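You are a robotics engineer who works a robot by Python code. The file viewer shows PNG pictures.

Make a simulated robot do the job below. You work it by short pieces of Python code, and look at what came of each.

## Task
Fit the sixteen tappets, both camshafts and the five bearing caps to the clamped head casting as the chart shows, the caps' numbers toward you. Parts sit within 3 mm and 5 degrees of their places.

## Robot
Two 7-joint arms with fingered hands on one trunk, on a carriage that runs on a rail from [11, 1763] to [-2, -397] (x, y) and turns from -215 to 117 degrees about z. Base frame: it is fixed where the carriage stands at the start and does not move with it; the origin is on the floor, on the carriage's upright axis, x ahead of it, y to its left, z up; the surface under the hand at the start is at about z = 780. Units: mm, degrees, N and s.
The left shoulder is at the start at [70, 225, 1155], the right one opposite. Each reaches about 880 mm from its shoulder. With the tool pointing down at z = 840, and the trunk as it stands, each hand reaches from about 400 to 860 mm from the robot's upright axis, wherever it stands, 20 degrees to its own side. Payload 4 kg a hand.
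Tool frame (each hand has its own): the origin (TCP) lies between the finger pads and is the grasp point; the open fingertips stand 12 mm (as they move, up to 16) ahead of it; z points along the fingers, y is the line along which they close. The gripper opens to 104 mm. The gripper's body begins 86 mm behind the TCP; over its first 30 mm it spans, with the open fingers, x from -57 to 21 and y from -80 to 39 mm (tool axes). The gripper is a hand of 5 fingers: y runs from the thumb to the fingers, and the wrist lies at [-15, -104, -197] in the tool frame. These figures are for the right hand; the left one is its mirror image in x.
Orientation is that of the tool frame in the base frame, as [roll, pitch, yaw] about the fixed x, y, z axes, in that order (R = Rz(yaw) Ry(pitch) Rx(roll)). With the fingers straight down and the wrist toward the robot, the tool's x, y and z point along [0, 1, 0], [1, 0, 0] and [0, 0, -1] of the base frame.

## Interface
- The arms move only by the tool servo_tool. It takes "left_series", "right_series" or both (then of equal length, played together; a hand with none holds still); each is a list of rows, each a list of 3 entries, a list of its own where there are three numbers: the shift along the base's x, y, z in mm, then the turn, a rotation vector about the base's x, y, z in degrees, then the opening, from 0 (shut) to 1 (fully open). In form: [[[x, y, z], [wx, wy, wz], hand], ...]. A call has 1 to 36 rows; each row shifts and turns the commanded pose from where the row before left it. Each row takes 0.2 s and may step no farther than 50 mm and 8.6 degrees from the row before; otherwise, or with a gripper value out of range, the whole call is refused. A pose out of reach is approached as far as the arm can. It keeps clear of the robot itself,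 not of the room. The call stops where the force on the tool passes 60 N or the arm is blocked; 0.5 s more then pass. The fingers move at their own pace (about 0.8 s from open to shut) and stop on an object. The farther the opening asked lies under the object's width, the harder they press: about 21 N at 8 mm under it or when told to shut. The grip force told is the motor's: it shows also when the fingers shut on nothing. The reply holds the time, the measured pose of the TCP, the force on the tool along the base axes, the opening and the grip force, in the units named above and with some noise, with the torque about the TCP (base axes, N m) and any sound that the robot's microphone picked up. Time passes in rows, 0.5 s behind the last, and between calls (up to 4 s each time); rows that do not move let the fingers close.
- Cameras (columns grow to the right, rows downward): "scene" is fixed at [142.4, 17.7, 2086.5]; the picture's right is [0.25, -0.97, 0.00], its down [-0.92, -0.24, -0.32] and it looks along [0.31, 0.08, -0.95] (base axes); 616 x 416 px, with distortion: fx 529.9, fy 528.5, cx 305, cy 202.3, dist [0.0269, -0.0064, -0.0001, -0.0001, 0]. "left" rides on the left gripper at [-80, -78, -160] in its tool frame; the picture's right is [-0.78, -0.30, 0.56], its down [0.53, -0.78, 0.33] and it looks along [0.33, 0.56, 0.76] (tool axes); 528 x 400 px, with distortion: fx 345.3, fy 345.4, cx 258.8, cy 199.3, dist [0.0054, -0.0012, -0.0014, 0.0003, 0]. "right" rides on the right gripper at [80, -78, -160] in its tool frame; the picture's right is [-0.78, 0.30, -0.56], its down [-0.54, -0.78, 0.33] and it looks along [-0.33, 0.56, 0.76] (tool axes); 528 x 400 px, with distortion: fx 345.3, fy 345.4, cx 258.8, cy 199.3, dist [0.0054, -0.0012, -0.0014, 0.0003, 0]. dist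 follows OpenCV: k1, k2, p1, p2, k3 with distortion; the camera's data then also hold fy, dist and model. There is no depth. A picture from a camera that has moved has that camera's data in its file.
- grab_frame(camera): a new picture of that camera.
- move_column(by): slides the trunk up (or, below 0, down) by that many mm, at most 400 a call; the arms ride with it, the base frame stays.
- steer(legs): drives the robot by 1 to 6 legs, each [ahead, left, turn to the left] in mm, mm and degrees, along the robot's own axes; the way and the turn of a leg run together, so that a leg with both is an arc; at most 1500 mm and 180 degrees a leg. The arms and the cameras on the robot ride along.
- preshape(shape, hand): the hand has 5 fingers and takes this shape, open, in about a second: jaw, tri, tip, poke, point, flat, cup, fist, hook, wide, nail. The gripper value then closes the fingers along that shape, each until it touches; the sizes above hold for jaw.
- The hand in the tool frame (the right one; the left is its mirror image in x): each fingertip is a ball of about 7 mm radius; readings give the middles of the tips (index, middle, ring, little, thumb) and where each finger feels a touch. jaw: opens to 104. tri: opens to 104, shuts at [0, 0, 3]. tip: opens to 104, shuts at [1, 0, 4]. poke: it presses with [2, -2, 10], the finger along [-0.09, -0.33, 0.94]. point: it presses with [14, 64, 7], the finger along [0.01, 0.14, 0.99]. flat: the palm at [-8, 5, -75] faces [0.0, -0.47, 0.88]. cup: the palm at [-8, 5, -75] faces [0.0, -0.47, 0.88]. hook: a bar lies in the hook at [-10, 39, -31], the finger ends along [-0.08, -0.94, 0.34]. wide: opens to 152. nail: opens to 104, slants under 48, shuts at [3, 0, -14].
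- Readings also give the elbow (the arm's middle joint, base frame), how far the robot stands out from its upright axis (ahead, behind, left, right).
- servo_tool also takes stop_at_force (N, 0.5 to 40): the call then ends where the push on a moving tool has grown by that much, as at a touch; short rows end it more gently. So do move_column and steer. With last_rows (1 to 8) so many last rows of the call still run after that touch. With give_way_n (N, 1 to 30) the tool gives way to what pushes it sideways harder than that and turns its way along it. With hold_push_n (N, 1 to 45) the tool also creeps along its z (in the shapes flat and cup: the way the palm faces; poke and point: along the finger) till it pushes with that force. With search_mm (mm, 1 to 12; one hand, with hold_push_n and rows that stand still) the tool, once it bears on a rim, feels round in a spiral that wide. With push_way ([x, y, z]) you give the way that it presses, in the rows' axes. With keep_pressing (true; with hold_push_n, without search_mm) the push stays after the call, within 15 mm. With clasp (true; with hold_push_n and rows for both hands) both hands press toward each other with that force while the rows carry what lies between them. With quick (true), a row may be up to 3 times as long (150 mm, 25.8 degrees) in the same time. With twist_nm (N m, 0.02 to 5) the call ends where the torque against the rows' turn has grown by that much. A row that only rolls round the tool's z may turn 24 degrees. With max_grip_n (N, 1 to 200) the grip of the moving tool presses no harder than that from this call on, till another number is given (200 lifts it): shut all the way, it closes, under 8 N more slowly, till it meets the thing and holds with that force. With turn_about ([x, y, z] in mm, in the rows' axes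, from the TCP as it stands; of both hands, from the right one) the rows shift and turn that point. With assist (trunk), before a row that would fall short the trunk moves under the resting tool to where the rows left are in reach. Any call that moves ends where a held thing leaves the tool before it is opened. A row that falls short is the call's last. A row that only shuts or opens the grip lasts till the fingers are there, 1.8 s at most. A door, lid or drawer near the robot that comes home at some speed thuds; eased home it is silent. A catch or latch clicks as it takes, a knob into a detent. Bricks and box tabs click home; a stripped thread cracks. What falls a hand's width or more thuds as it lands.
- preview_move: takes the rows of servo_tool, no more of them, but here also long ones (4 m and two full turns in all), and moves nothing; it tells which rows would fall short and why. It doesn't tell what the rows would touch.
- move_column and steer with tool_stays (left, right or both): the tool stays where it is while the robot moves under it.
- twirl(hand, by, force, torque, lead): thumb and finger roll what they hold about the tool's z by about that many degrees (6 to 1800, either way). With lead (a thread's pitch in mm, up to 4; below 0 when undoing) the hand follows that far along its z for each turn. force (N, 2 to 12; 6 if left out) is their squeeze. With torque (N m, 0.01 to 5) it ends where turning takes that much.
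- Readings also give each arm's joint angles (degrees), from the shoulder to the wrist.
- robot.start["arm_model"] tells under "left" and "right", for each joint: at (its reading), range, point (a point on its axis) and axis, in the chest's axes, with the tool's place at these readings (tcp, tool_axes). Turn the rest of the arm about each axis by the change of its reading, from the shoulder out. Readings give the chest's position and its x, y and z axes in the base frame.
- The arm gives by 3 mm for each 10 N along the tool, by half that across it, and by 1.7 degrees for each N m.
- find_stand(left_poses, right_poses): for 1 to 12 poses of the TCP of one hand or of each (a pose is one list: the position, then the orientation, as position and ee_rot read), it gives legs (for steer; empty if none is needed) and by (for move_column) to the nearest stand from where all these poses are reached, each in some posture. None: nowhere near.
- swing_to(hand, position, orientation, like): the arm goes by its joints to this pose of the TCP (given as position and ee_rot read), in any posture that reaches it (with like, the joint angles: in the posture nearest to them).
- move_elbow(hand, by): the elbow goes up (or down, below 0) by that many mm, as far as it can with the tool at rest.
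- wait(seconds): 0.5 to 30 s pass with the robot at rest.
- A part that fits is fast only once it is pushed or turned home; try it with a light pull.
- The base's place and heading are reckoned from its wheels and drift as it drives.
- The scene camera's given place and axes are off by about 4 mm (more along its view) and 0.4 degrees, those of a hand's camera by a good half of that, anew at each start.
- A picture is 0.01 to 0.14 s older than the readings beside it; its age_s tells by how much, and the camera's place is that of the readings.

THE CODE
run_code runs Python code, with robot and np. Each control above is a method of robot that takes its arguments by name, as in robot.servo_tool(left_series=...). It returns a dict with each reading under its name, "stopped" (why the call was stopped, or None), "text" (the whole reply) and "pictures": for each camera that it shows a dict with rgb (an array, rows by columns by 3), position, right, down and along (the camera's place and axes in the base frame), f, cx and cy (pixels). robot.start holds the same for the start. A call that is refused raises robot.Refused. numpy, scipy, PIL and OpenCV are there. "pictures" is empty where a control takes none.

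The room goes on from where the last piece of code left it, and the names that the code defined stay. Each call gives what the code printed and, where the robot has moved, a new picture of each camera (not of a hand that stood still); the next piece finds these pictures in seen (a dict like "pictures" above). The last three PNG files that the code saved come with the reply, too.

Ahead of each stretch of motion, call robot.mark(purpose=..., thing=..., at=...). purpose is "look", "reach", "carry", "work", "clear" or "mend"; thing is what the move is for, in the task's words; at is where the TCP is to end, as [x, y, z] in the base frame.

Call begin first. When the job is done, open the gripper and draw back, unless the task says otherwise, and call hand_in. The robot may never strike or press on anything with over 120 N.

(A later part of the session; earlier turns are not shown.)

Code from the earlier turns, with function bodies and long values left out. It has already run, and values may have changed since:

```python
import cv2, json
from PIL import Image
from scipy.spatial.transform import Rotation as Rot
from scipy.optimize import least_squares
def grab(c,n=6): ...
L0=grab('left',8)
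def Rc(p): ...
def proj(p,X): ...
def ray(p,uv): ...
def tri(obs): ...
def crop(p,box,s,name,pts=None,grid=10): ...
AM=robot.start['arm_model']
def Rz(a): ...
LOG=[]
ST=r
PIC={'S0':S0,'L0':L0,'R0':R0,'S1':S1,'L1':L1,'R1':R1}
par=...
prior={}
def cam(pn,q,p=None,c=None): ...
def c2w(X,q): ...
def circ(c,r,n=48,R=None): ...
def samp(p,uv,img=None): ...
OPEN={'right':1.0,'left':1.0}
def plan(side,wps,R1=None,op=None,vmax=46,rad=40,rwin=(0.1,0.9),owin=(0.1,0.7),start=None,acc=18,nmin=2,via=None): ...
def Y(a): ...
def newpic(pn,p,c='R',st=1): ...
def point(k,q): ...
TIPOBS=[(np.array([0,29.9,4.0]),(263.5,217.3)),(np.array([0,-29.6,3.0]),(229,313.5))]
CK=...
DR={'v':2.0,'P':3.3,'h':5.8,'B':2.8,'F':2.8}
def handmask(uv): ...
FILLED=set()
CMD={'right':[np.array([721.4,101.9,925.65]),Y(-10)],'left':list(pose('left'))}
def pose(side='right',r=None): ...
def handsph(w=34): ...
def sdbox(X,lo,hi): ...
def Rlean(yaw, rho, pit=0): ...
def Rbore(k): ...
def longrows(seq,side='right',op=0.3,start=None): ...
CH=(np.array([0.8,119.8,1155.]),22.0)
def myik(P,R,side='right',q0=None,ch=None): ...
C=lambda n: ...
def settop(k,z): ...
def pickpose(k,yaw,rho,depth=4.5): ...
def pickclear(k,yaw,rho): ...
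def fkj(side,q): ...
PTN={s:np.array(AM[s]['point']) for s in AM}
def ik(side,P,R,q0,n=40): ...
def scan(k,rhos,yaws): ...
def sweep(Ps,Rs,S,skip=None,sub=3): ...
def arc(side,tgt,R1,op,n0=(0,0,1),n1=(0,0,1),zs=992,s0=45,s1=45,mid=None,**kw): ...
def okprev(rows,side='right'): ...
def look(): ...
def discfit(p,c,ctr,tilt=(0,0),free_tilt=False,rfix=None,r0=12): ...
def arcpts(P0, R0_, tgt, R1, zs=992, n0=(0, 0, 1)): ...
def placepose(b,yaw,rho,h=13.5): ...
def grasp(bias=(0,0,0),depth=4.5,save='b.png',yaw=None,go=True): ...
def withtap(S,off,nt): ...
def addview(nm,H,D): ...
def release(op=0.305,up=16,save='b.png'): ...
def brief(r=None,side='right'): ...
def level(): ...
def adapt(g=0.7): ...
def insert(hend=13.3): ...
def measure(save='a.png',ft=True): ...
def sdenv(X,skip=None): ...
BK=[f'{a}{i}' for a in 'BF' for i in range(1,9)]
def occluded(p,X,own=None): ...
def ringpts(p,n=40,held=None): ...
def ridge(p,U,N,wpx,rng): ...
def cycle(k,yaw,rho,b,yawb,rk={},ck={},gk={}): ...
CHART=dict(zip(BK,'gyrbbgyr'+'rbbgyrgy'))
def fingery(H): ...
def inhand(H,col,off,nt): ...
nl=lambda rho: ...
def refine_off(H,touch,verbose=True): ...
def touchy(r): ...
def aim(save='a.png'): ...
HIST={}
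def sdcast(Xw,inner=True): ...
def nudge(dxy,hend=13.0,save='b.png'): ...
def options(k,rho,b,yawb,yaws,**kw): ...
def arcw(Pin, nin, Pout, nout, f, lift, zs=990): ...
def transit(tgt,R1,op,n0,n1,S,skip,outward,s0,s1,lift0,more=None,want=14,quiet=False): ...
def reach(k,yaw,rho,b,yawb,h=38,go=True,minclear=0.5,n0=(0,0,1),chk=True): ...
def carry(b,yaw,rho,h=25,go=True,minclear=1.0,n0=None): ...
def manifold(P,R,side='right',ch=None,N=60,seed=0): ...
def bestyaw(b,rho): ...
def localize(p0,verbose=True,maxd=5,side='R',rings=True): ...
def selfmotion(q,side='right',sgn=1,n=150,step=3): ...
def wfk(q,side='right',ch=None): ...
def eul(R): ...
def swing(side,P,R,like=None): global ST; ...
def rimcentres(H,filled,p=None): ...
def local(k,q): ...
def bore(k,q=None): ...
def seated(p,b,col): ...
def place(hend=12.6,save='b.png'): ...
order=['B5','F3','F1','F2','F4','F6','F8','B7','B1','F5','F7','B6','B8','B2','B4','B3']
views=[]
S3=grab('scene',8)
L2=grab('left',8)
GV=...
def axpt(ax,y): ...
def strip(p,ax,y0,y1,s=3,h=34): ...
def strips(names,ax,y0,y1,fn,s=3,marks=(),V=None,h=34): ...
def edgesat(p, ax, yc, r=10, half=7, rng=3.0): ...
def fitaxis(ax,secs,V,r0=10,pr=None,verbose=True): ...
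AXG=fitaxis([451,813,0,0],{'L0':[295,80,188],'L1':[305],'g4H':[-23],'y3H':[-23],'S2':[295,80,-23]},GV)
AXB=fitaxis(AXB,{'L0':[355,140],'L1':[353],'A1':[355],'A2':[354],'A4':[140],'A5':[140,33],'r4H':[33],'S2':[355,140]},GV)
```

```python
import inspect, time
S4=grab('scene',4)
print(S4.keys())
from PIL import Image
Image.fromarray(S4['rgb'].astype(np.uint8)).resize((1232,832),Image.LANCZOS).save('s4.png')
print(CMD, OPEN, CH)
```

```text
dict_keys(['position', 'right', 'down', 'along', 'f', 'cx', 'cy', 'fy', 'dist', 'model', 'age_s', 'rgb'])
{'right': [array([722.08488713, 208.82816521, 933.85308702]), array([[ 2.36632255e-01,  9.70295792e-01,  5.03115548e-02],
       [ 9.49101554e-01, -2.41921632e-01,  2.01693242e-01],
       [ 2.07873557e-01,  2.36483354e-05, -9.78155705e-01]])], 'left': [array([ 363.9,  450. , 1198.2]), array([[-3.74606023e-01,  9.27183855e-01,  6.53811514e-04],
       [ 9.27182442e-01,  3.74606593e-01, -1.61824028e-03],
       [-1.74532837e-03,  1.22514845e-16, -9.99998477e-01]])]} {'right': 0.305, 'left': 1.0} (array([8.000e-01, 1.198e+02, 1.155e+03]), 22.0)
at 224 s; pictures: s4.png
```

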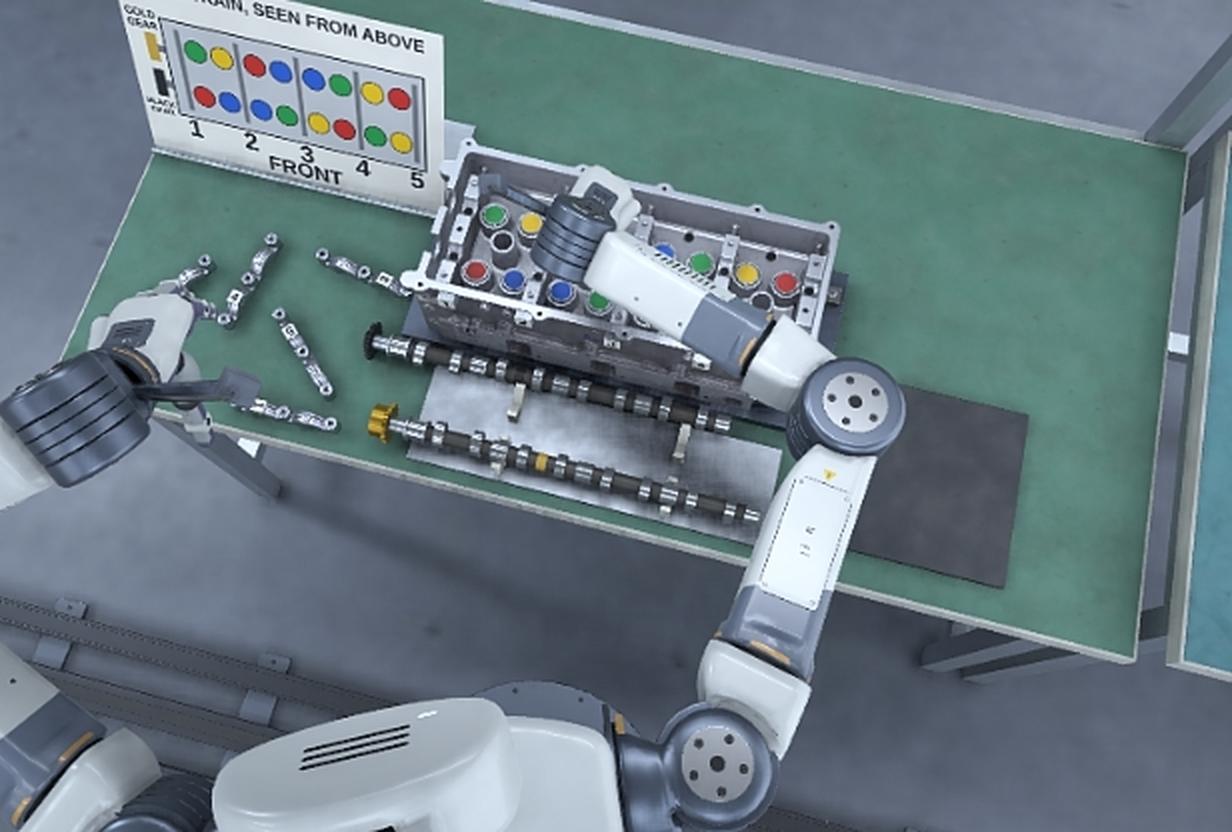

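```python
for s in('right','left'):
    print(s,[np.round(p,0).tolist() for p in PTN[s]],np.round(AM[s]['tcp'],0),AM[s]['at'])
L3=grab('left',6)
Image.fromarray(cv2.resize(L3['rgb'],None,fx=2.2,fy=2.2,interpolation=cv2.INTER_CUBIC)).save('a.png')
crop(PIC['S3'],(165,130,325,260),7,'b.png')
GV['L3']=cam(None,par,L3,'L')
strips(['L0','L1','L3','S3'],AXB,300,480,'c.png',s=5,h=30)
```

```text
right [[70.0, -155.0, 0.0], [70.0, -225.0, 0.0], [127.0, -308.0, -13.0], [275.0, -495.0, -33.0], [347.0, -446.0, 25.0], [468.0, -312.0, 146.0], [501.0, -312.0, 102.0]] [ 573. -297.  -51.] [77.14, 54.93, -46.27, 105.18, -115.34, 96.24, -141.8]
left [[70.0, 155.0, 0.0], [70.0, 225.0, 0.0], [139.0, 298.0, 18.0], [310.0, 455.0, 73.0], [336.0, 373.0, 133.0], [356.0, 185.0, 240.0], [389.0, 185.0, 197.0]] [460. 170.  43.] [104.61, 45.34, -59.09, 117.73, 82.48, -109.8, 66.78]
at 224 s; pictures: a.png, b.png, c.png
```

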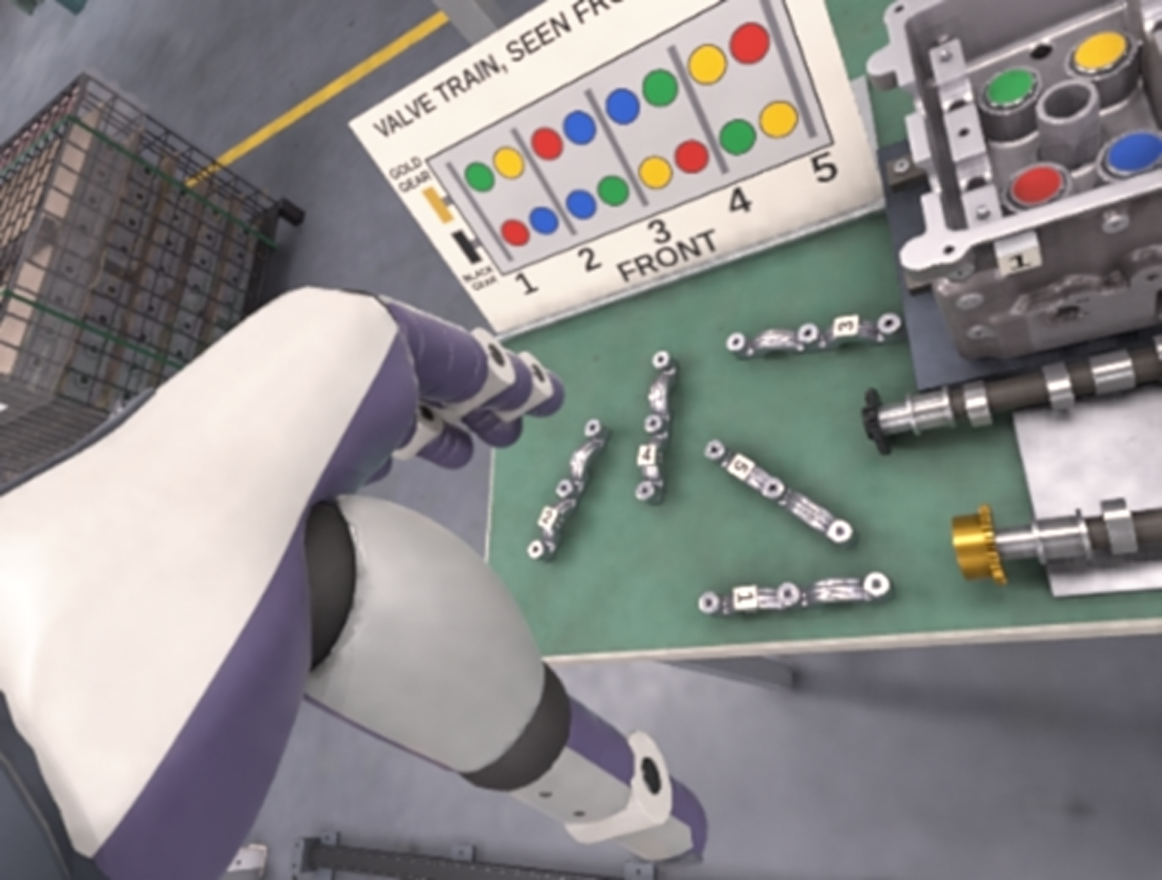

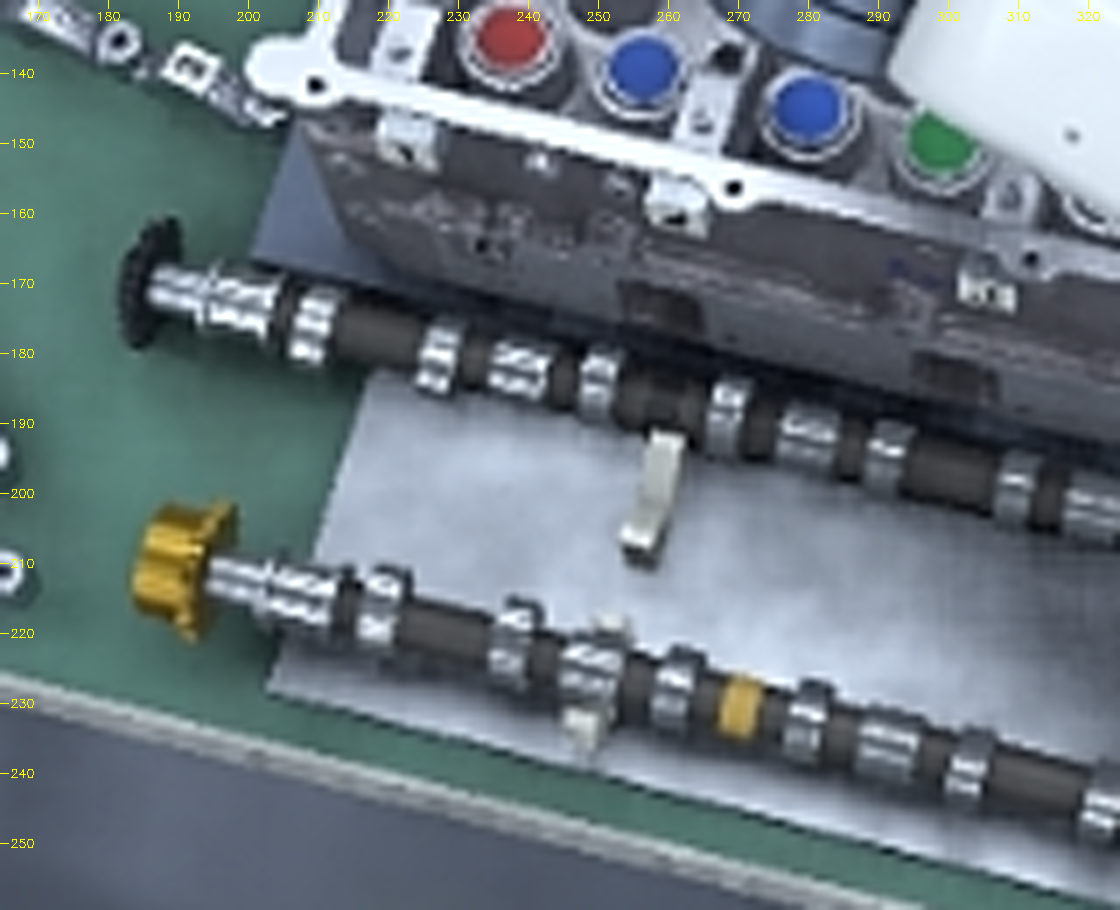

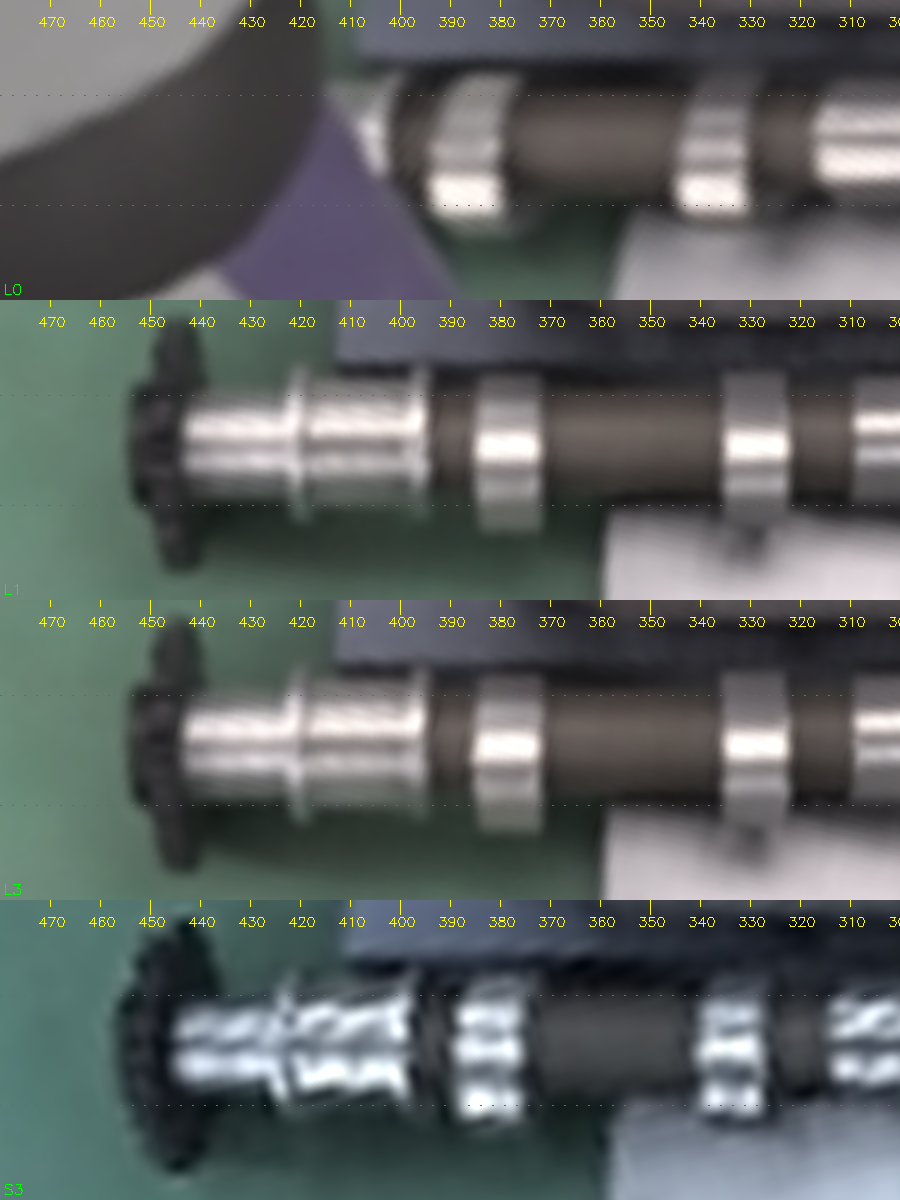

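```python
cands=[]
for k,v in HIST.items():
    if isinstance(v,dict):
        for kk,vv in v.items():
            if isinstance(vv,dict) and 'rgb' in vv: cands.append((k+'_'+str(kk),vv))
    elif isinstance(v,(list,tuple)):
        for kk,vv in enumerate(v):
            if isinstance(vv,dict) and 'rgb' in vv: cands.append((k+'_'+str(kk),vv))
for k,v in PIC.items(): cands.append((k,v))
Xw=c2w([0,234,0],par)
for k,v in cands:
    d=(Xw-np.array(v['position']))
    if d@Rc(v)[2]>50:
        uv=proj(v,Xw)[0]
        if 0<uv[0]<528 and 0<uv[1]<400: print(k,uv.round(),np.linalg.norm(d).round(),np.round(v['position']))
crop(L3,(380,0,528,170),6,'a.png')
crop(S4,(190,60,290,165),9,'b.png')
```

```text
g4_A [144. 325.] 173.0 [ 657.  383. 1100.]
g4_I [147. 322.] 162.0 [ 657.  382. 1090.]
g4_Z [141. 327.] 177.0 [ 658.  382. 1104.]
y4_A [60. 30.] 371.0 [ 578.   58. 1109.]
y4_I [56. 16.] 367.0 [ 576.   57. 1097.]
y4_Z [62. 33.] 375.0 [ 576.   56. 1113.]
y1_A [ 50. 193.] 170.0 [ 629.  336. 1089.]
y1_I [ 54. 179.] 160.0 [ 627.  334. 1077.]
y1_Z [ 51. 190.] 173.0 [ 626.  335. 1092.]
S0 [223. 115.] 1322.0 [ 142.   18. 2086.]
L0 [220. 234.] 589.0 [ 384.   90. 1357.]
S1 [223. 115.] 1322.0 [ 142.   18. 2086.]
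L1 [424.  66.] 558.0 [ 324.  346. 1358.]
S2 [223. 115.] 1322.0 [ 142.   18. 2086.]
A1 [138.  92.] 288.0 [ 576.  166. 1109.]
A2 [239. 174.] 225.0 [ 579.  274. 1108.]
A3 [144. 325.] 173.0 [ 657.  383. 1100.]
A4 [60. 30.] 371.0 [ 578.   58. 1109.]
S3 [223. 115.] 1322.0 [ 142.   18. 2086.]
at 224 s; pictures: a.png, b.png
```

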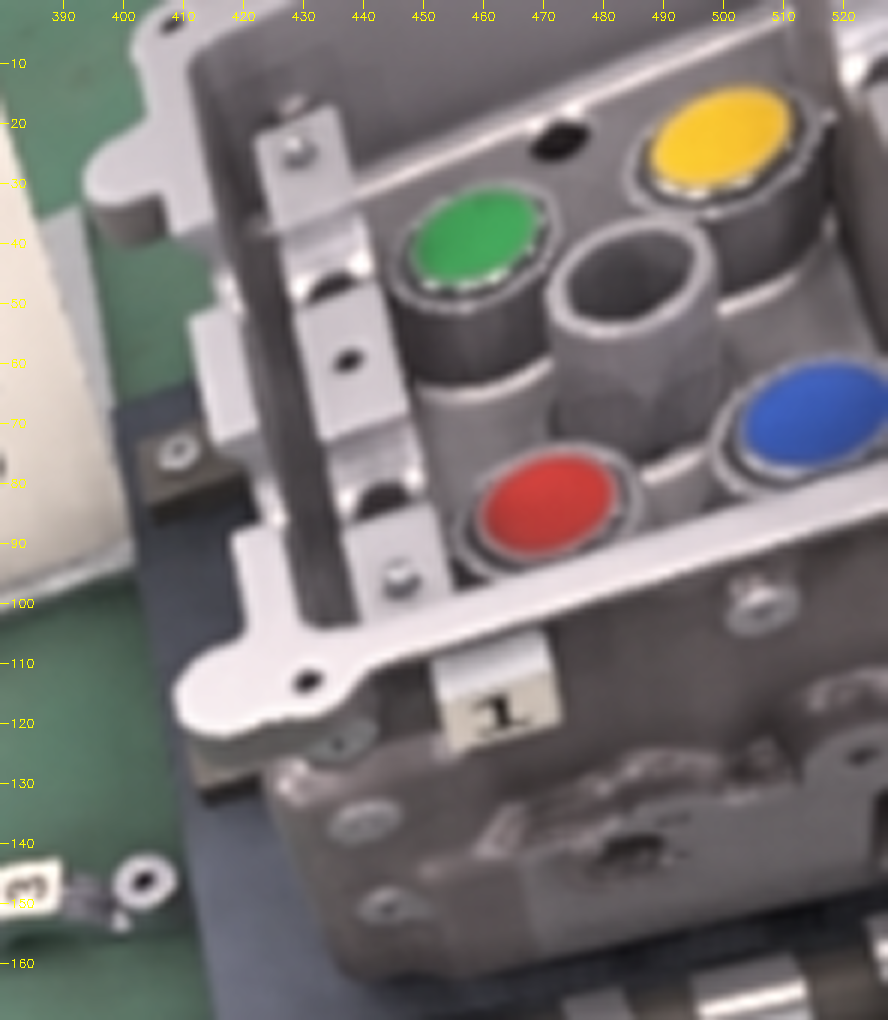

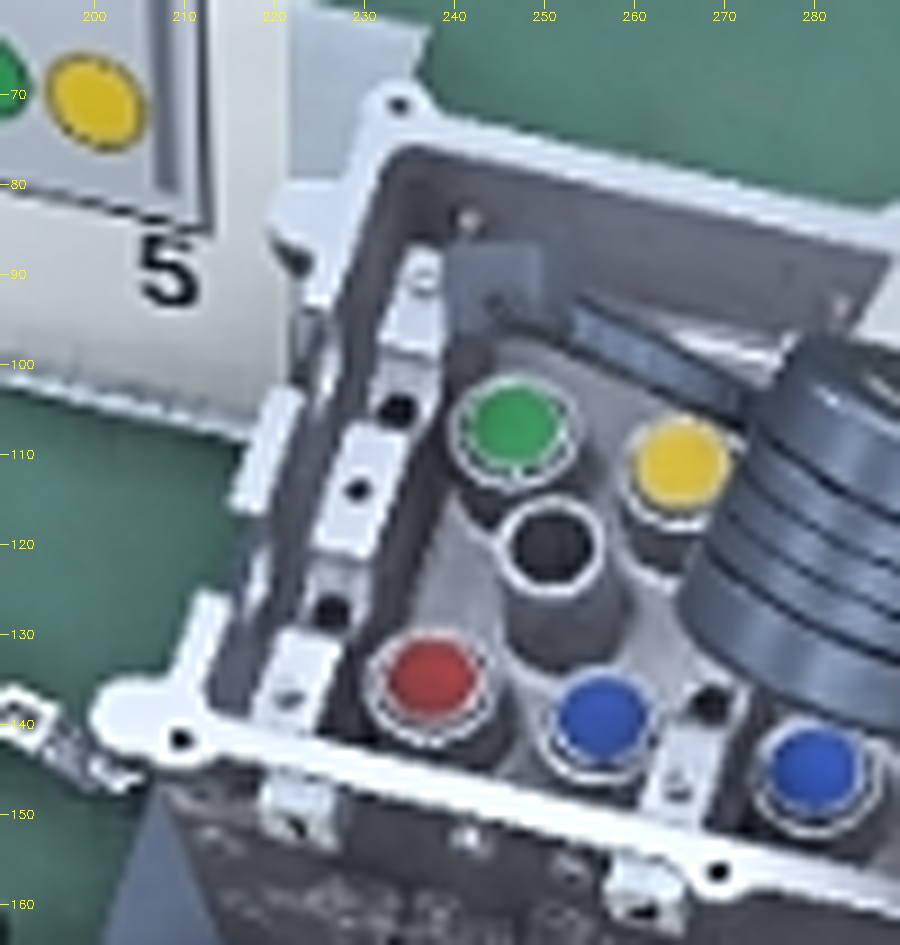

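```python
def ortho(p,xr,yr,z,s=6,frame='c'):
    # top view: picture right = -y, picture up = +x
    xs=np.arange(xr[1],xr[0],-1/s); ys=np.arange(yr[1],yr[0],-1/s)
    X=np.stack(list(np.meshgrid(xs,ys,indexing='ij'))+[np.full((len(xs),len(ys)),float(z))],-1).reshape(-1,3)
    if frame=='c': X=c2w(X,par)
    U=proj(p,X); U[((X-p['position'])@Rc(p)[2])<30]=-9; U=np.clip(U,-9,2000).reshape(len(xs),len(ys),2).astype(np.float32)
    im=np.ascontiguousarray(cv2.remap(p['rgb'],U[...,0],U[...,1],cv2.INTER_CUBIC))
    st=10 if s>3.5 else 20
    for y in range(int(np.ceil(yr[0]/st))*st,int(yr[1]),st):
        u=int((yr[1]-y)*s); cv2.line(im,(u,0),(u,8),(255,255,0),1); cv2.putText(im,str(y),(u-12,20),0,.38,(255,255,0),1)
    for x in range(int(np.ceil(xr[0]/st))*st,int(xr[1]),st):
        v=int((xr[1]-x)*s); cv2.line(im,(0,v),(8,v),(255,255,0),1); cv2.putText(im,str(x),(10,v+4),0,.38,(255,255,0),1)
    return im
CD=dict(cands)
y1A=localize(CD['y1_A'],verbose=True)[0]
ims=[ortho(p,(-90,90),(185,255),0,5) for p in(C('A2'),C('A3'),y1A,C('A1'))]
Image.fromarray(np.concatenate(ims,1)).save('a.png')
ims=[ortho(p,(-90,90),(185,255),11.9,5) for p in(C('A2'),C('A3'),y1A,C('A1'))]
Image.fromarray(np.concatenate(ims,1)).save('b.png')
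```

```text
loc [ 0.05  0.01 -0.45  0.08  0.04  0.02] ['P1', 'P2', 'h1', 'B1'] ring pts 151 ['B1', 'B2', 'B4', 'F1', 'F2', 't0', 't1'] rms 0.7
at 224 s; pictures: a.png, b.png
```

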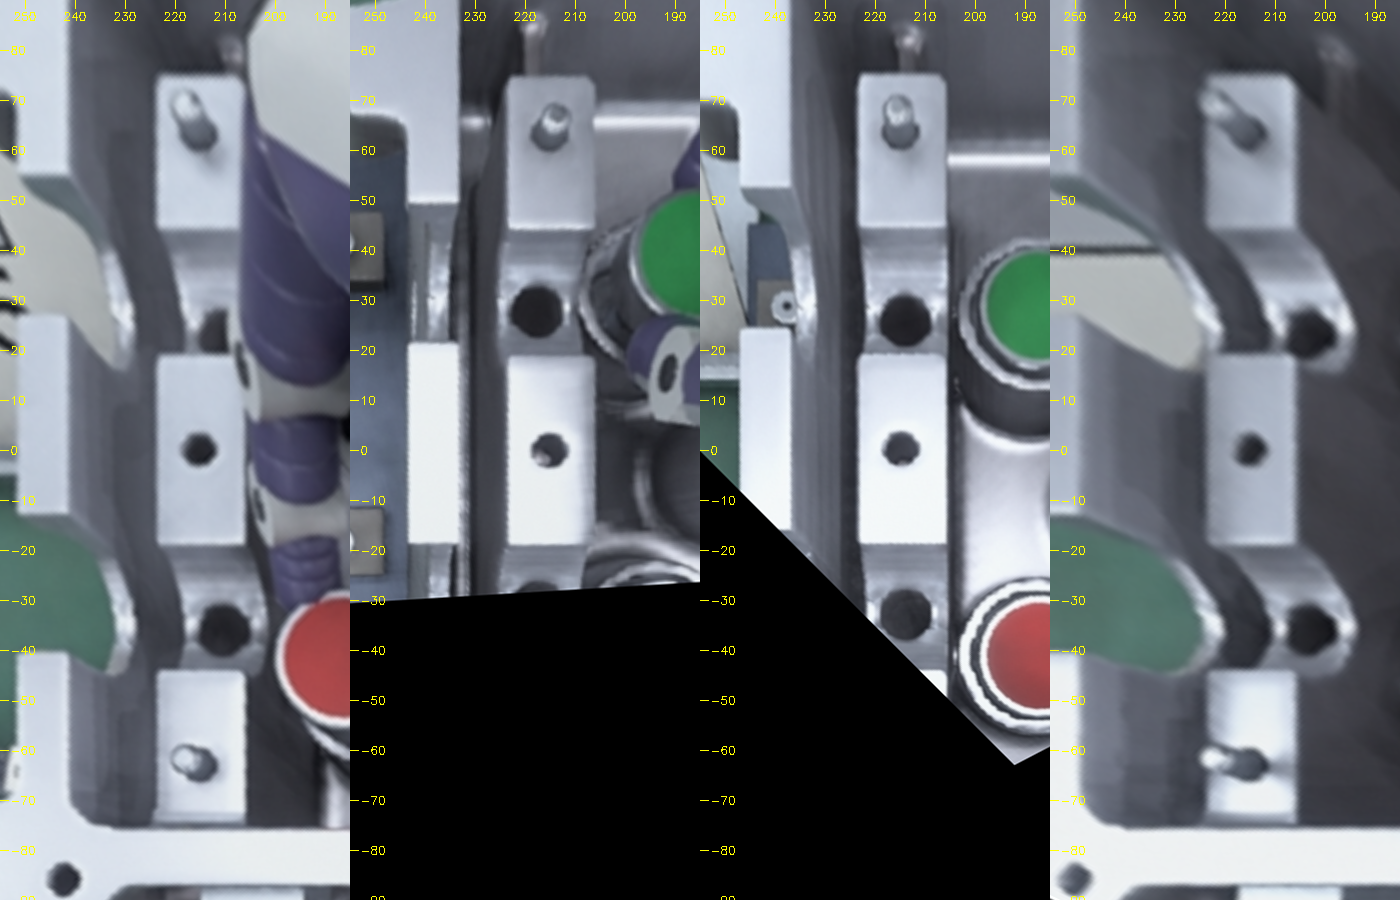

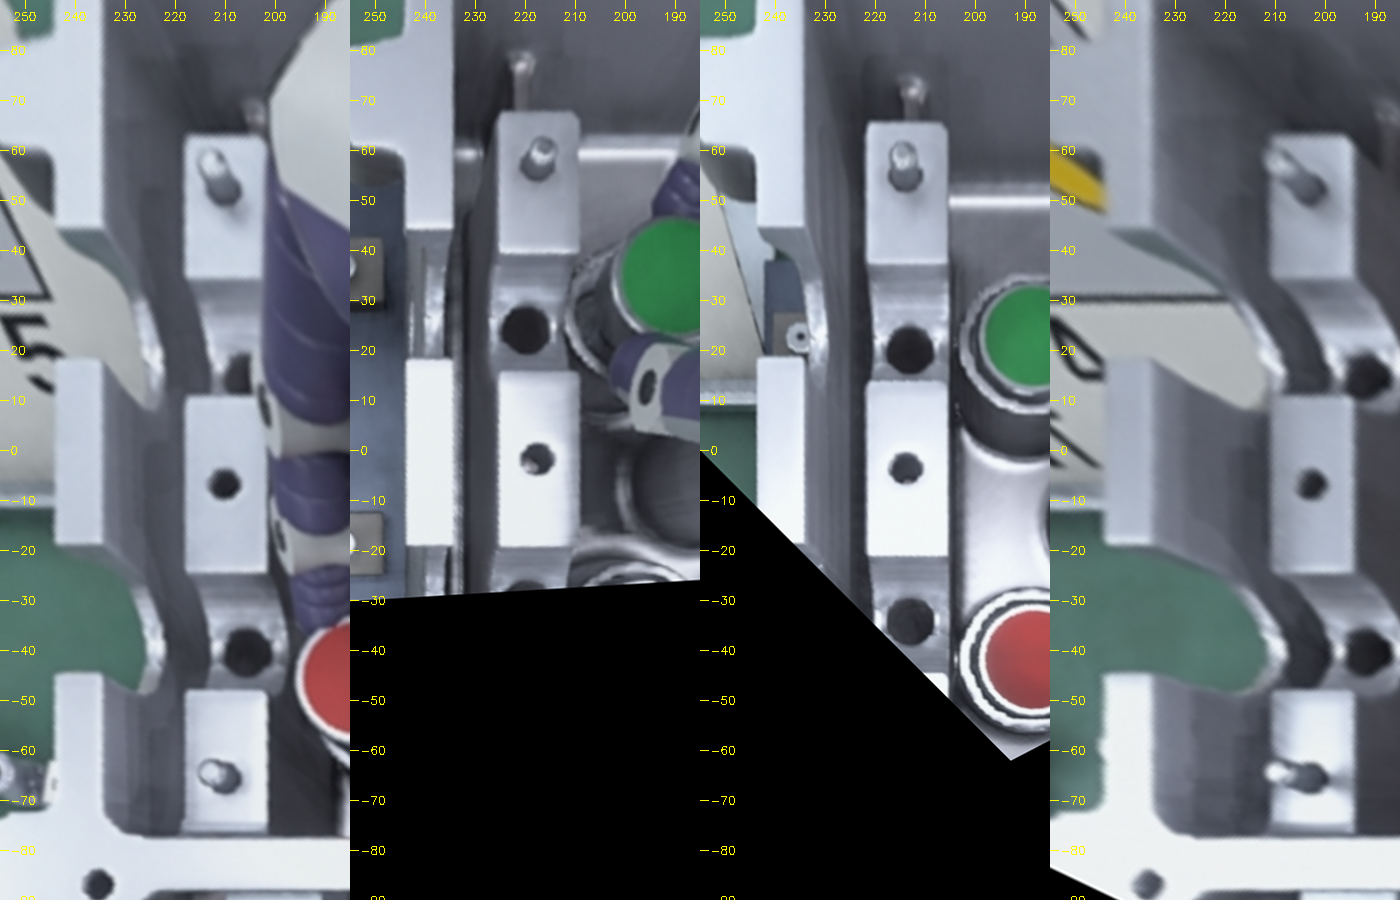

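```python
PIN={'right':np.array([0.2,-0.9,3.7]),'left':np.array([-0.2,-0.9,3.7])}
qR0=np.array(ST['right_joint angles']); qL0=np.array(ST['left_joint angles'])
def chain(side,poses,ch,q0):
    out=[];q=q0
    for P,R in poses:
        q,e,m=myik(P,R,side,q,ch); out.append((q.round(),round(e,1),round(m,1)))
    return out
def goldposes(side,p0=15,rho=0):
    y=295 if side=='left' else -23
    sg=1 if side=='left' else -1
    return [((451,y,900),Rlean(0,sg*rho,p0)),((451,y,823),Rlean(0,sg*rho,p0)),((500,y,990),Rlean(0,sg*rho,p0)),((711.5,y,990),Rlean(0,sg*rho,25)),((711.5,y,932),Rlean(0,sg*rho,25))]
def blackposes(side,rho=0):
    y=354 if side=='left' else 140
    sg=1 if side=='left' else -1
    return [((557,y,900),Rlean(0,sg*rho,-35)),((557,y,803),Rlean(0,sg*rho,-35)),((540,y,990),Rlean(0,sg*rho,-25)),((649,y-61,990),Rlean(0,sg*rho,-15)),((649,y-61,932),Rlean(0,sg*rho,-15))]
t=time.time()
for hd in(10,0,-10,-20):
  for y0 in(120,180):
    for z in(1155,1255):
        ch=(np.array([0.8,y0,z]),hd); s=''
        for nm,fn in(('G',goldposes),('B',blackposes)):
            for side,q0 in(('left',qL0),('right',qR0)):
                o=chain(side,fn(side),ch,q0); s+=f' | {nm}{side[0]} '+' '.join(f'{m:.0f}' if e<2 else f'x{e:.0f}' for q,e,m in o)
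        print(hd,y0,z,s)
print(time.time()-t)
```

```text
10 120 1155  | Gl 26 29 32 x12 x10 | Gr 11 14 21 27 28 | Bl 23 34 18 43 48 | Br 4 x3 18 29 20
10 120 1255  | Gl 31 38 34 x12 x18 | Gr 16 19 21 28 28 | Bl 35 50 22 50 50 | Br x3 x26 12 16 8
10 180 1155  | Gl 28 32 32 x18 x16 | Gr 10 14 20 22 23 | Bl 24 35 18 39 44 | Br x8 x28 11 27 18
10 180 1255  | Gl 33 41 33 x18 x25 | Gr 16 20 20 23 22 | Bl 35 50 23 42 42 | Br x29 x60 4 13 4
0 120 1155  | Gl 18 21 28 30 34 | Gr 19 22 29 18 20 | Bl 16 28 10 38 39 | Br 3 x7 24 32 23
0 120 1255  | Gl 23 30 28 36 35 | Gr 24 23 29 20 18 | Bl 28 44 15 40 44 | Br x8 x28 12 19 11
0 180 1155  | Gl 20 23 30 30 33 | Gr 17 21 28 14 15 | Bl 16 28 10 35 40 | Br x6 x20 19 30 21
0 180 1255  | Gl 25 33 30 32 30 | Gr 22 24 28 15 14 | Bl 28 44 15 41 46 | Br x21 x58 6 17 8
-10 120 1155  | Gl 10 14 20 28 34 | Gr 27 30 37 x15 x13 | Bl 10 22 3 29 30 | Br 1 x15 24 33 26
-10 120 1255  | Gl 16 24 20 34 40 | Gr 32 28 38 x14 x21 | Bl 22 39 8 32 36 | Br x15 x36 11 22 14
-10 180 1155  | Gl 12 16 22 30 34 | Gr 26 29 37 x30 x25 | Bl 10 22 2 31 32 | Br x7 x25 20 33 24
-10 180 1255  | Gl 17 25 22 35 40 | Gr 30 28 36 x29 x31 | Bl 22 38 8 34 38 | Br x26 x60 7 20 12
-20 120 1155  | Gl 3 7 13 24 32 | Gr 36 39 40 x50 x48 | Bl 5 18 x26 22 23 | Br x3 x25 16 20 19
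-20 120 1255  | Gl 9 18 13 32 40 | Gr 39 32 39 x49 x54 | Bl 18 35 4 25 29 | Br x26 x75 9 18 16
-20 180 1155  | Gl 4 8 14 27 33 | Gr 34 38 40 x56 x55 | Bl 4 17 x39 23 24 | Br x12 x35 20 28 27
-20 180 1255  | Gl 10 19 14 33 40 | Gr 39 32 46 x57 x63 | Bl 17 34 2 26 30 | Br x36 x68 6 23 15
5.004504680633545
at 224 s; pictures: none, as the robot has not moved
```

```python
np.set_printoptions(linewidth=200,suppress=True)
ch=(np.array([0.8,120,1155]),0)
for side,q0 in(('left',qL0),('right',qR0)):
    for o in chain(side,goldposes(side)+blackposes(side),ch,q0): print(side,o)
for q,el in manifold((557,140,803),Rlean(0,0,-35),'right',ch,N=40): print(q.round(),el.round())
```

```text
left (array([ 78.,  54., -84., 126.,  61., -85.,  73.]), np.float64(0.0), np.float64(17.7))
left (array([ 70.,  53., -88., 123.,  50., -78.,  74.]), np.float64(0.0), np.float64(21.2))
left (array([ 95.,  50., -87., 116.,  76., -86.,  66.]), np.float64(0.0), np.float64(28.1))
left (array([ 94.,  16., -87.,  40.,  84., -85.,  24.]), np.float64(0.0), np.float64(30.0))
left (array([ 89.,  17., -86.,  42.,  81., -81.,  25.]), np.float64(0.0), np.float64(34.5))
left (array([ 59.,  65., -86., 128., -11., -63.,  93.]), np.float64(0.0), np.float64(16.2))
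left (array([ 42.,  59., -81., 116., -27., -58., 100.]), np.float64(0.0), np.float64(27.6))
left (array([ 66.,  67., -70., 134.,  24., -71.,  74.]), np.float64(0.0), np.float64(9.7))
left (array([ 76.,  45., -72., 106.,  37., -74.,  62.]), np.float64(0.0), np.float64(37.7))
left (array([ 70.,  45., -74., 105.,  31., -69.,  65.]), np.float64(0.0), np.float64(38.6))
right (array([  89.,   48.,  -96.,  125., -116.,   81., -100.]), np.float64(0.0), np.float64(18.7))
right (array([  80.,   47., -101.,  122., -128.,   75.,  -97.]), np.float64(0.0), np.float64(22.1))
right (array([ 103.,   45.,  -96.,  115., -101.,   82., -109.]), np.float64(0.0), np.float64(29.0))
right (array([  97.,   13.,  -95.,   39.,  -89.,   82., -154.]), np.float64(0.0), np.float64(18.3))
right (array([  92.,   14.,  -95.,   41.,  -91.,   78., -152.]), np.float64(0.0), np.float64(19.6))
right (array([ 100.,    5., -129.,  113., -161.,   91.,  -49.]), np.float64(0.0), np.float64(2.7))
right (array([  92.,   -3., -140.,  102., -164.,   89.,  -38.]), np.float64(7.1), np.float64(0.0))
right (array([ 114.,   11., -119.,  118., -140.,   82.,  -59.]), np.float64(0.0), np.float64(24.5))
right (array([ 106.,   23., -111.,   99., -132.,   66.,  -88.]), np.float64(0.0), np.float64(32.0))
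right (array([  98.,   23., -110.,   98., -141.,   66.,  -86.]), np.float64(0.0), np.float64(23.2))
[  5.  -4. -38. 102. -48. -53.  48.] [117. -68. 820.]
[  4.  -6. -37. 102. -49. -51.  46.] [109. -58. 820.]
[ -6. -22. -23. 102. -50. -36.  27.] [ 58.  30. 843.]
[ -6. -23. -22. 102. -50. -35.  26.] [ 57.  35. 845.]
[ -6. -23. -22. 102. -50. -35.  26.] [ 57.  35. 845.]
[ -6. -23. -22. 102. -50. -35.  26.] [ 57.  35. 845.]
[ -6. -23. -22. 102. -50. -35.  26.] [ 57.  35. 845.]
[ -6. -23. -22. 102. -50. -35.  26.] [ 56.  35. 845.]
[ -6. -23. -22. 102. -50. -35.  26.] [ 56.  35. 845.]
[ 34.  16. -73. 102. -33. -77.  78.] [ 260. -179.  882.]
[ 45.  18. -86. 102. -26. -83.  89.] [ 305. -191.  924.]
[  15.    6.  -51.  102.  137.   63. -120.] [ 170. -123.  830.]
[  -6.  -23.  -22.  102.  130.   36. -154.] [ 57.  33. 844.]
[ 42.  18. -82. 102. 152.  82. -94.] [ 293. -189.  911.]
[ 43.  18. -84. 102. 153.  82. -93.] [ 299. -190.  916.]
[  93.   -4. -142.  102. -164.   88.  -36.] [ 409.  -67. 1156.]
at 224 s; pictures: none, as the robot has not moved
```

```python
def hs(side,w):
    S=handsph(w).copy()
    if side=='left': S[:,0]*=-1
    return S
def plan2(L,R_,**kw):
    # L,R_: dicts of plan() arguments; equal number of rows
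    n=2
    for it in range(3):
        a=plan('left',**{**kw,**L},nmin=n); b=plan('right',**{**kw,**R_},nmin=n)
        if len(a[0])==len(b[0]): break
        n=max(len(a[0]),len(b[0]))
    assert len(a[0])==len(b[0])
    return a,b
def okprev2(rl,rr):
    t=robot.preview_move(left_series=rl,right_series=rr)['text']
    if not t.startswith('every'): print('PREVIEW',t.split('fingertips at')[0][:900]); return False
    return True
def run2(rl,rr,tol=5,**kw):
    global ST
    r=robot.servo_tool(left_series=rl,right_series=rr,**kw); ST=r; LOG.append(r['text'])
    for side,rows in(('left',rl),('right',rr)):
        OPEN[side]=rows[-1][2]; P_,R_=CMD[side]
        for a,w,_ in rows: P_=P_+a; R_=Rot.from_rotvec(np.radians(w)).as_matrix()@R_
        Pm,Rm=pose(side,r)
        if r['stopped'] or np.linalg.norm(Pm-P_)>tol: print('  resync',side,(Pm-P_).round(1)); P_=Pm
        if np.degrees(Rot.from_matrix(Rm@R_.T).magnitude())>2: print('  resync rot',side); R_=Rm
        CMD[side]=[P_,R_]
    return r
def brief2(r=None):
    r=r or ST; print('stop',r['stopped'],'t',r['time'])
    for s in('left','right'):
        print(' ',s,'P',r[s+'_position'],r[s+'_ee_rot'],'cmd',CMD[s][0].round(1),'F',r[s+'_contact_force'],'T',r[s+'_ft_torque'],'w',r[s+'_grip_width'],'g',r[s+'_grasp_force'],'q',r[s+'_joint angles'])
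    for k in r:
        if k not in robot.start and 'allow' not in k: print('   *',k,r[k])
c0=CH[0]
def preturn(P,a=22): return c0*[1,1,0]+Rz(a)@(np.array(P,float)-c0*[1,1,0])
PR=preturn((455,-23,1000)); PL=preturn((455,295,1000)); print(PR,PL)
P0=pose('right')[0]
a,b=plan2(dict(wps=[PL],R1=Y(22),op=0.38),dict(wps=[[P0[0],P0[1],1003],PR],R1=Y(22),op=0.38,rwin=(.25,.95),owin=(.3,.8),rad=25))
print(len(a[0]),okprev2(a[0],b[0])); print(b[1].round())
print(sweep(b[1],b[2],hs('right',33)))
print(chain('right',list(zip(b[1],b[2]))[::2],CH,qR0)[-1],chain('left',list(zip(a[1],a[2]))[::2],CH,qL0)[-1])
```

```text
[ 475.42072828  157.5444603  1000.        ] [ 356.29583158  452.38892605 1000.        ]
9 True
[[ 722.  209.  934.]
 [ 722.  209.  946.]
 [ 722.  209.  977.]
 [ 693.  203. 1003.]
 [ 649.  194. 1002.]
 [ 604.  184. 1002.]
 [ 559.  175. 1001.]
 [ 514.  166. 1000.]
 [ 486.  160. 1000.]
 [ 475.  158. 1000.]]
{'cast': (7.7, 0)}
(array([ 107.,   50., -100.,  133., -117.,   81.,  -94.]), np.float64(0.0), np.float64(11.0)) (array([105.,  57., -95., 136.,  64., -82.,  81.]), np.float64(0.0), np.float64(8.3))
at 224 s; pictures: scene
```

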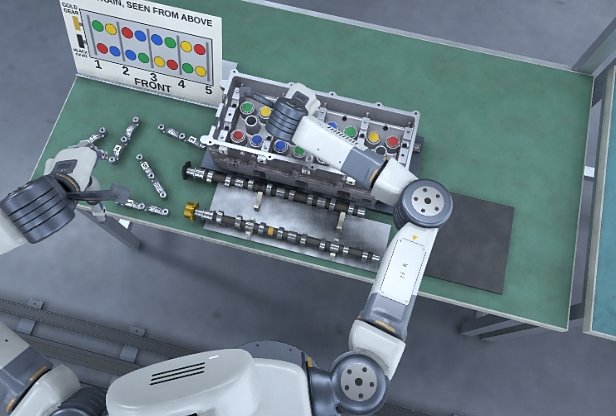

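```python
PR=preturn((478,-23,1000)); PL=preturn((478,295,1000)); R1=Rlean(22,0,5)
a,b=plan2(dict(wps=[PL],R1=R1,op=1.0),dict(wps=[[P0[0],P0[1],1003],PR],R1=R1,op=0.38,rwin=(.25,.95),owin=(.3,.8),rad=25))
assert okprev2(a[0],b[0])
robot.mark(purpose='clear',thing='last tappet',at=PR.round().tolist())
r=run2(a[0],b[0],stop_at_force=None) if False else run2(a[0],b[0])
brief2()
if not r['stopped']:
    robot.mark(purpose='reach',thing='gold-gear camshaft',at=[478,-23,1000])
    r=robot.steer(legs=[[0,0,-22]]); ST=r; LOG.append(r['text'])
    r=robot.preshape(shape='tip',hand='left'); ST=r; LOG.append(r['text'])
    print(r['text'])
```

```text
stop None t 226.7
  left P [378.6, 459.8, 1000.2] [-175.0, 0.1, 111.8] cmd [ 377.6  461.  1000. ] F [0.4, 0.5, 0.2] T [0.04, 0.01, 0.01] w 103.7 g 0.0 q [87.9, 54.1, -77.9, 128.0, 64.8, -89.2, 71.9]
  right P [497.5, 165.6, 998.4] [-175.0, 0.1, 112.3] cmd [ 496.7  166.2 1000. ] F [0.3, 0.0, -0.1] T [-0.04, 0.0, -0.04] w 37.5 g 0.0 q [92.3, 48.6, -83.4, 127.2, -115.1, 88.9, -102.7]
time: 229.5
left_position: [478.0, 295.4, 1001.4]
left_ee_rot: [-175.0, -0.1, 89.8]
left_contact_force: [-0.4, 0.0, 0.7]
left_ft_torque: [0.0, 0.02, -0.03]
left_grip_width: 103.4
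left_grasp_force: 0.1
left_shape: tip
left_fingertips: [[-0.9, 58.5, 3.3], [9.6, -3.5, -43.0], [24.7, -6.9, -51.5], [36.7, -9.3, -55.3], [-0.9, -58.6, 1.9]]
left_joint angles: [88.0, 54.1, -77.9, 128.0, 64.9, -89.4, 71.7]
left_elbow: [283.7, 607.2, 1157.0]
right_position: [477.3, -22.5, 998.0]
right_ee_rot: [-174.9, 0.1, 90.3]
right_contact_force: [-1.0, -0.3, 0.1]
right_ft_torque: [-0.03, 0.01, -0.01]
right_grip_width: 37.5
right_grasp_force: 0.1
right_shape: tip
right_fingertips: [[0.0, 26.7, 3.8], [-9.3, -3.3, -47.3], [-24.6, -6.8, -54.7], [-36.3, -8.0, -61.7], [-0.1, -27.7, 2.2]]
right_joint angles: [92.3, 48.5, -83.4, 127.1, -115.0, 88.9, -102.7]
right_elbow: [309.7, -347.3, 1171.3]
trunk travel left (down, up): [-653.0, 287.0]
robot x, y, heading: [1.8, 120.6, 0.1]
stands out: [543.0, 228.0, 1864.0, 737.0]
chest position: [0.7, 119.9, 1158.7]
chest axes: [[1.0, -0.0003, 0.0], [0.0003, 1.0, 0.0], [0.0, 0.0, 1.0]]
at 230 s; pictures: scene, right, left
```

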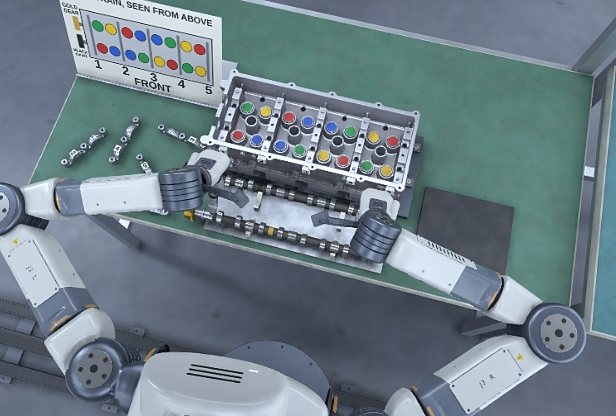

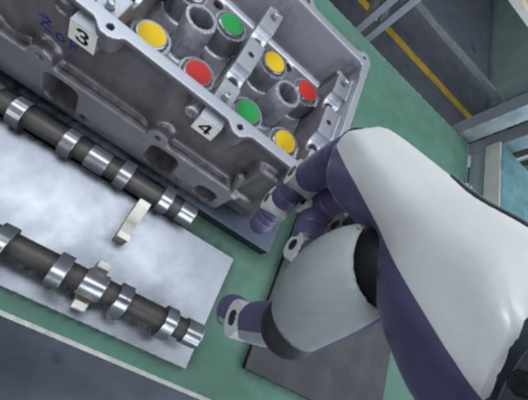

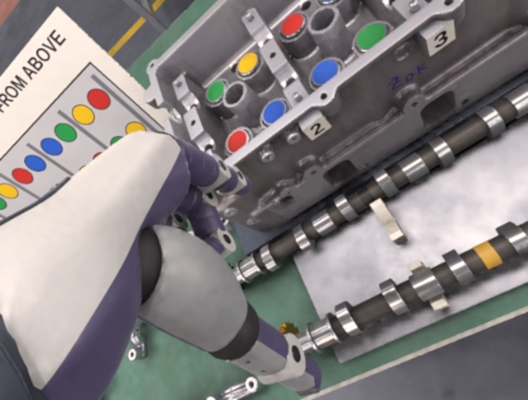

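```python
CH=(np.array([0.7,119.9,1158.]),0.0)
CMD['left']=[np.array([478.,295,1000]),Rlean(0,0,5)]; CMD['right']=[np.array([478.,-23,1000]),Rlean(0,0,5)]
L4=grab('left',12); R4=grab('right',12); S5=grab('scene',10)
print(CK,DR); print({k:v for k,v in prior.items() if 'n' not in k})
print(TIPOBS)
for nm,p,c in(('a.png',L4,'L'),('b.png',R4,'R')):
    pc=cam(None,par,p,c); pts=[proj(pc,point(k,par))[0] for k in CK if k[0]!='v']
    crop(p,(0,0,528,400),2.4,nm,pts=[q for q in pts if 0<q[0]<528 and 0<q[1]<400],grid=20)
```

```text
['vB1', 'vB2', 'vB3', 'vB4', 'vB5', 'vB6', 'vB7', 'vB8', 'vF1', 'vF2', 'vF3', 'vF4', 'vF5', 'vF6', 'vF7', 'vF8', 'P1', 'P2', 'P3', 'P4', 'P5', 'h1', 'h2', 'h3', 'h4', 'B1', 'B2', 'B3', 'B4', 'B5', 'F1', 'F2', 'F3', 'F4', 'F5'] {'v': 2.0, 'P': 3.3, 'h': 5.8, 'B': 2.8, 'F': 2.8}
{'S0_': 4, 'S1_': 4, 'S2_': 4, 'S3_': 0.4, 'S4_': 0.4, 'S5_': 0.4, 'L0_': 2.3, 'L1_': 2.3, 'L2_': 2.3, 'L3_': 0.23, 'L4_': 0.23, 'L5_': 0.23, 'R0_': 2.3, 'R1_': 2.3, 'R2_': 2.3, 'R3_': 0.23, 'R4_': 0.23, 'R5_': 0.23, 'st00': 3, 'st01': 3, 'st02': 0.3, 'Tg2dz': 10, 'Tr2dz': 10, 'Tr3dz': 10, 'Tb1dz': 10, 'Tb4dz': 10, 'Ty2dz': 10, 'Tr4dz': 10, 'Tb2dz': 10, 'cy0': 1.0, 'hy0': 1.0, 'cy1': 1.0, 'hy1': 1.0, 'cy2': 1.0, 'hy2': 1.0, 'cy3': 1.0, 'hy3': 1.0, 'P2dy': 1.0, 'P4dy': 1.0}
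[(array([ 0. , 29.9,  4. ]), (263.5, 217.3)), (array([  0. , -29.6,   3. ]), (229, 313.5))]
at 230 s; pictures: a.png, b.png
```

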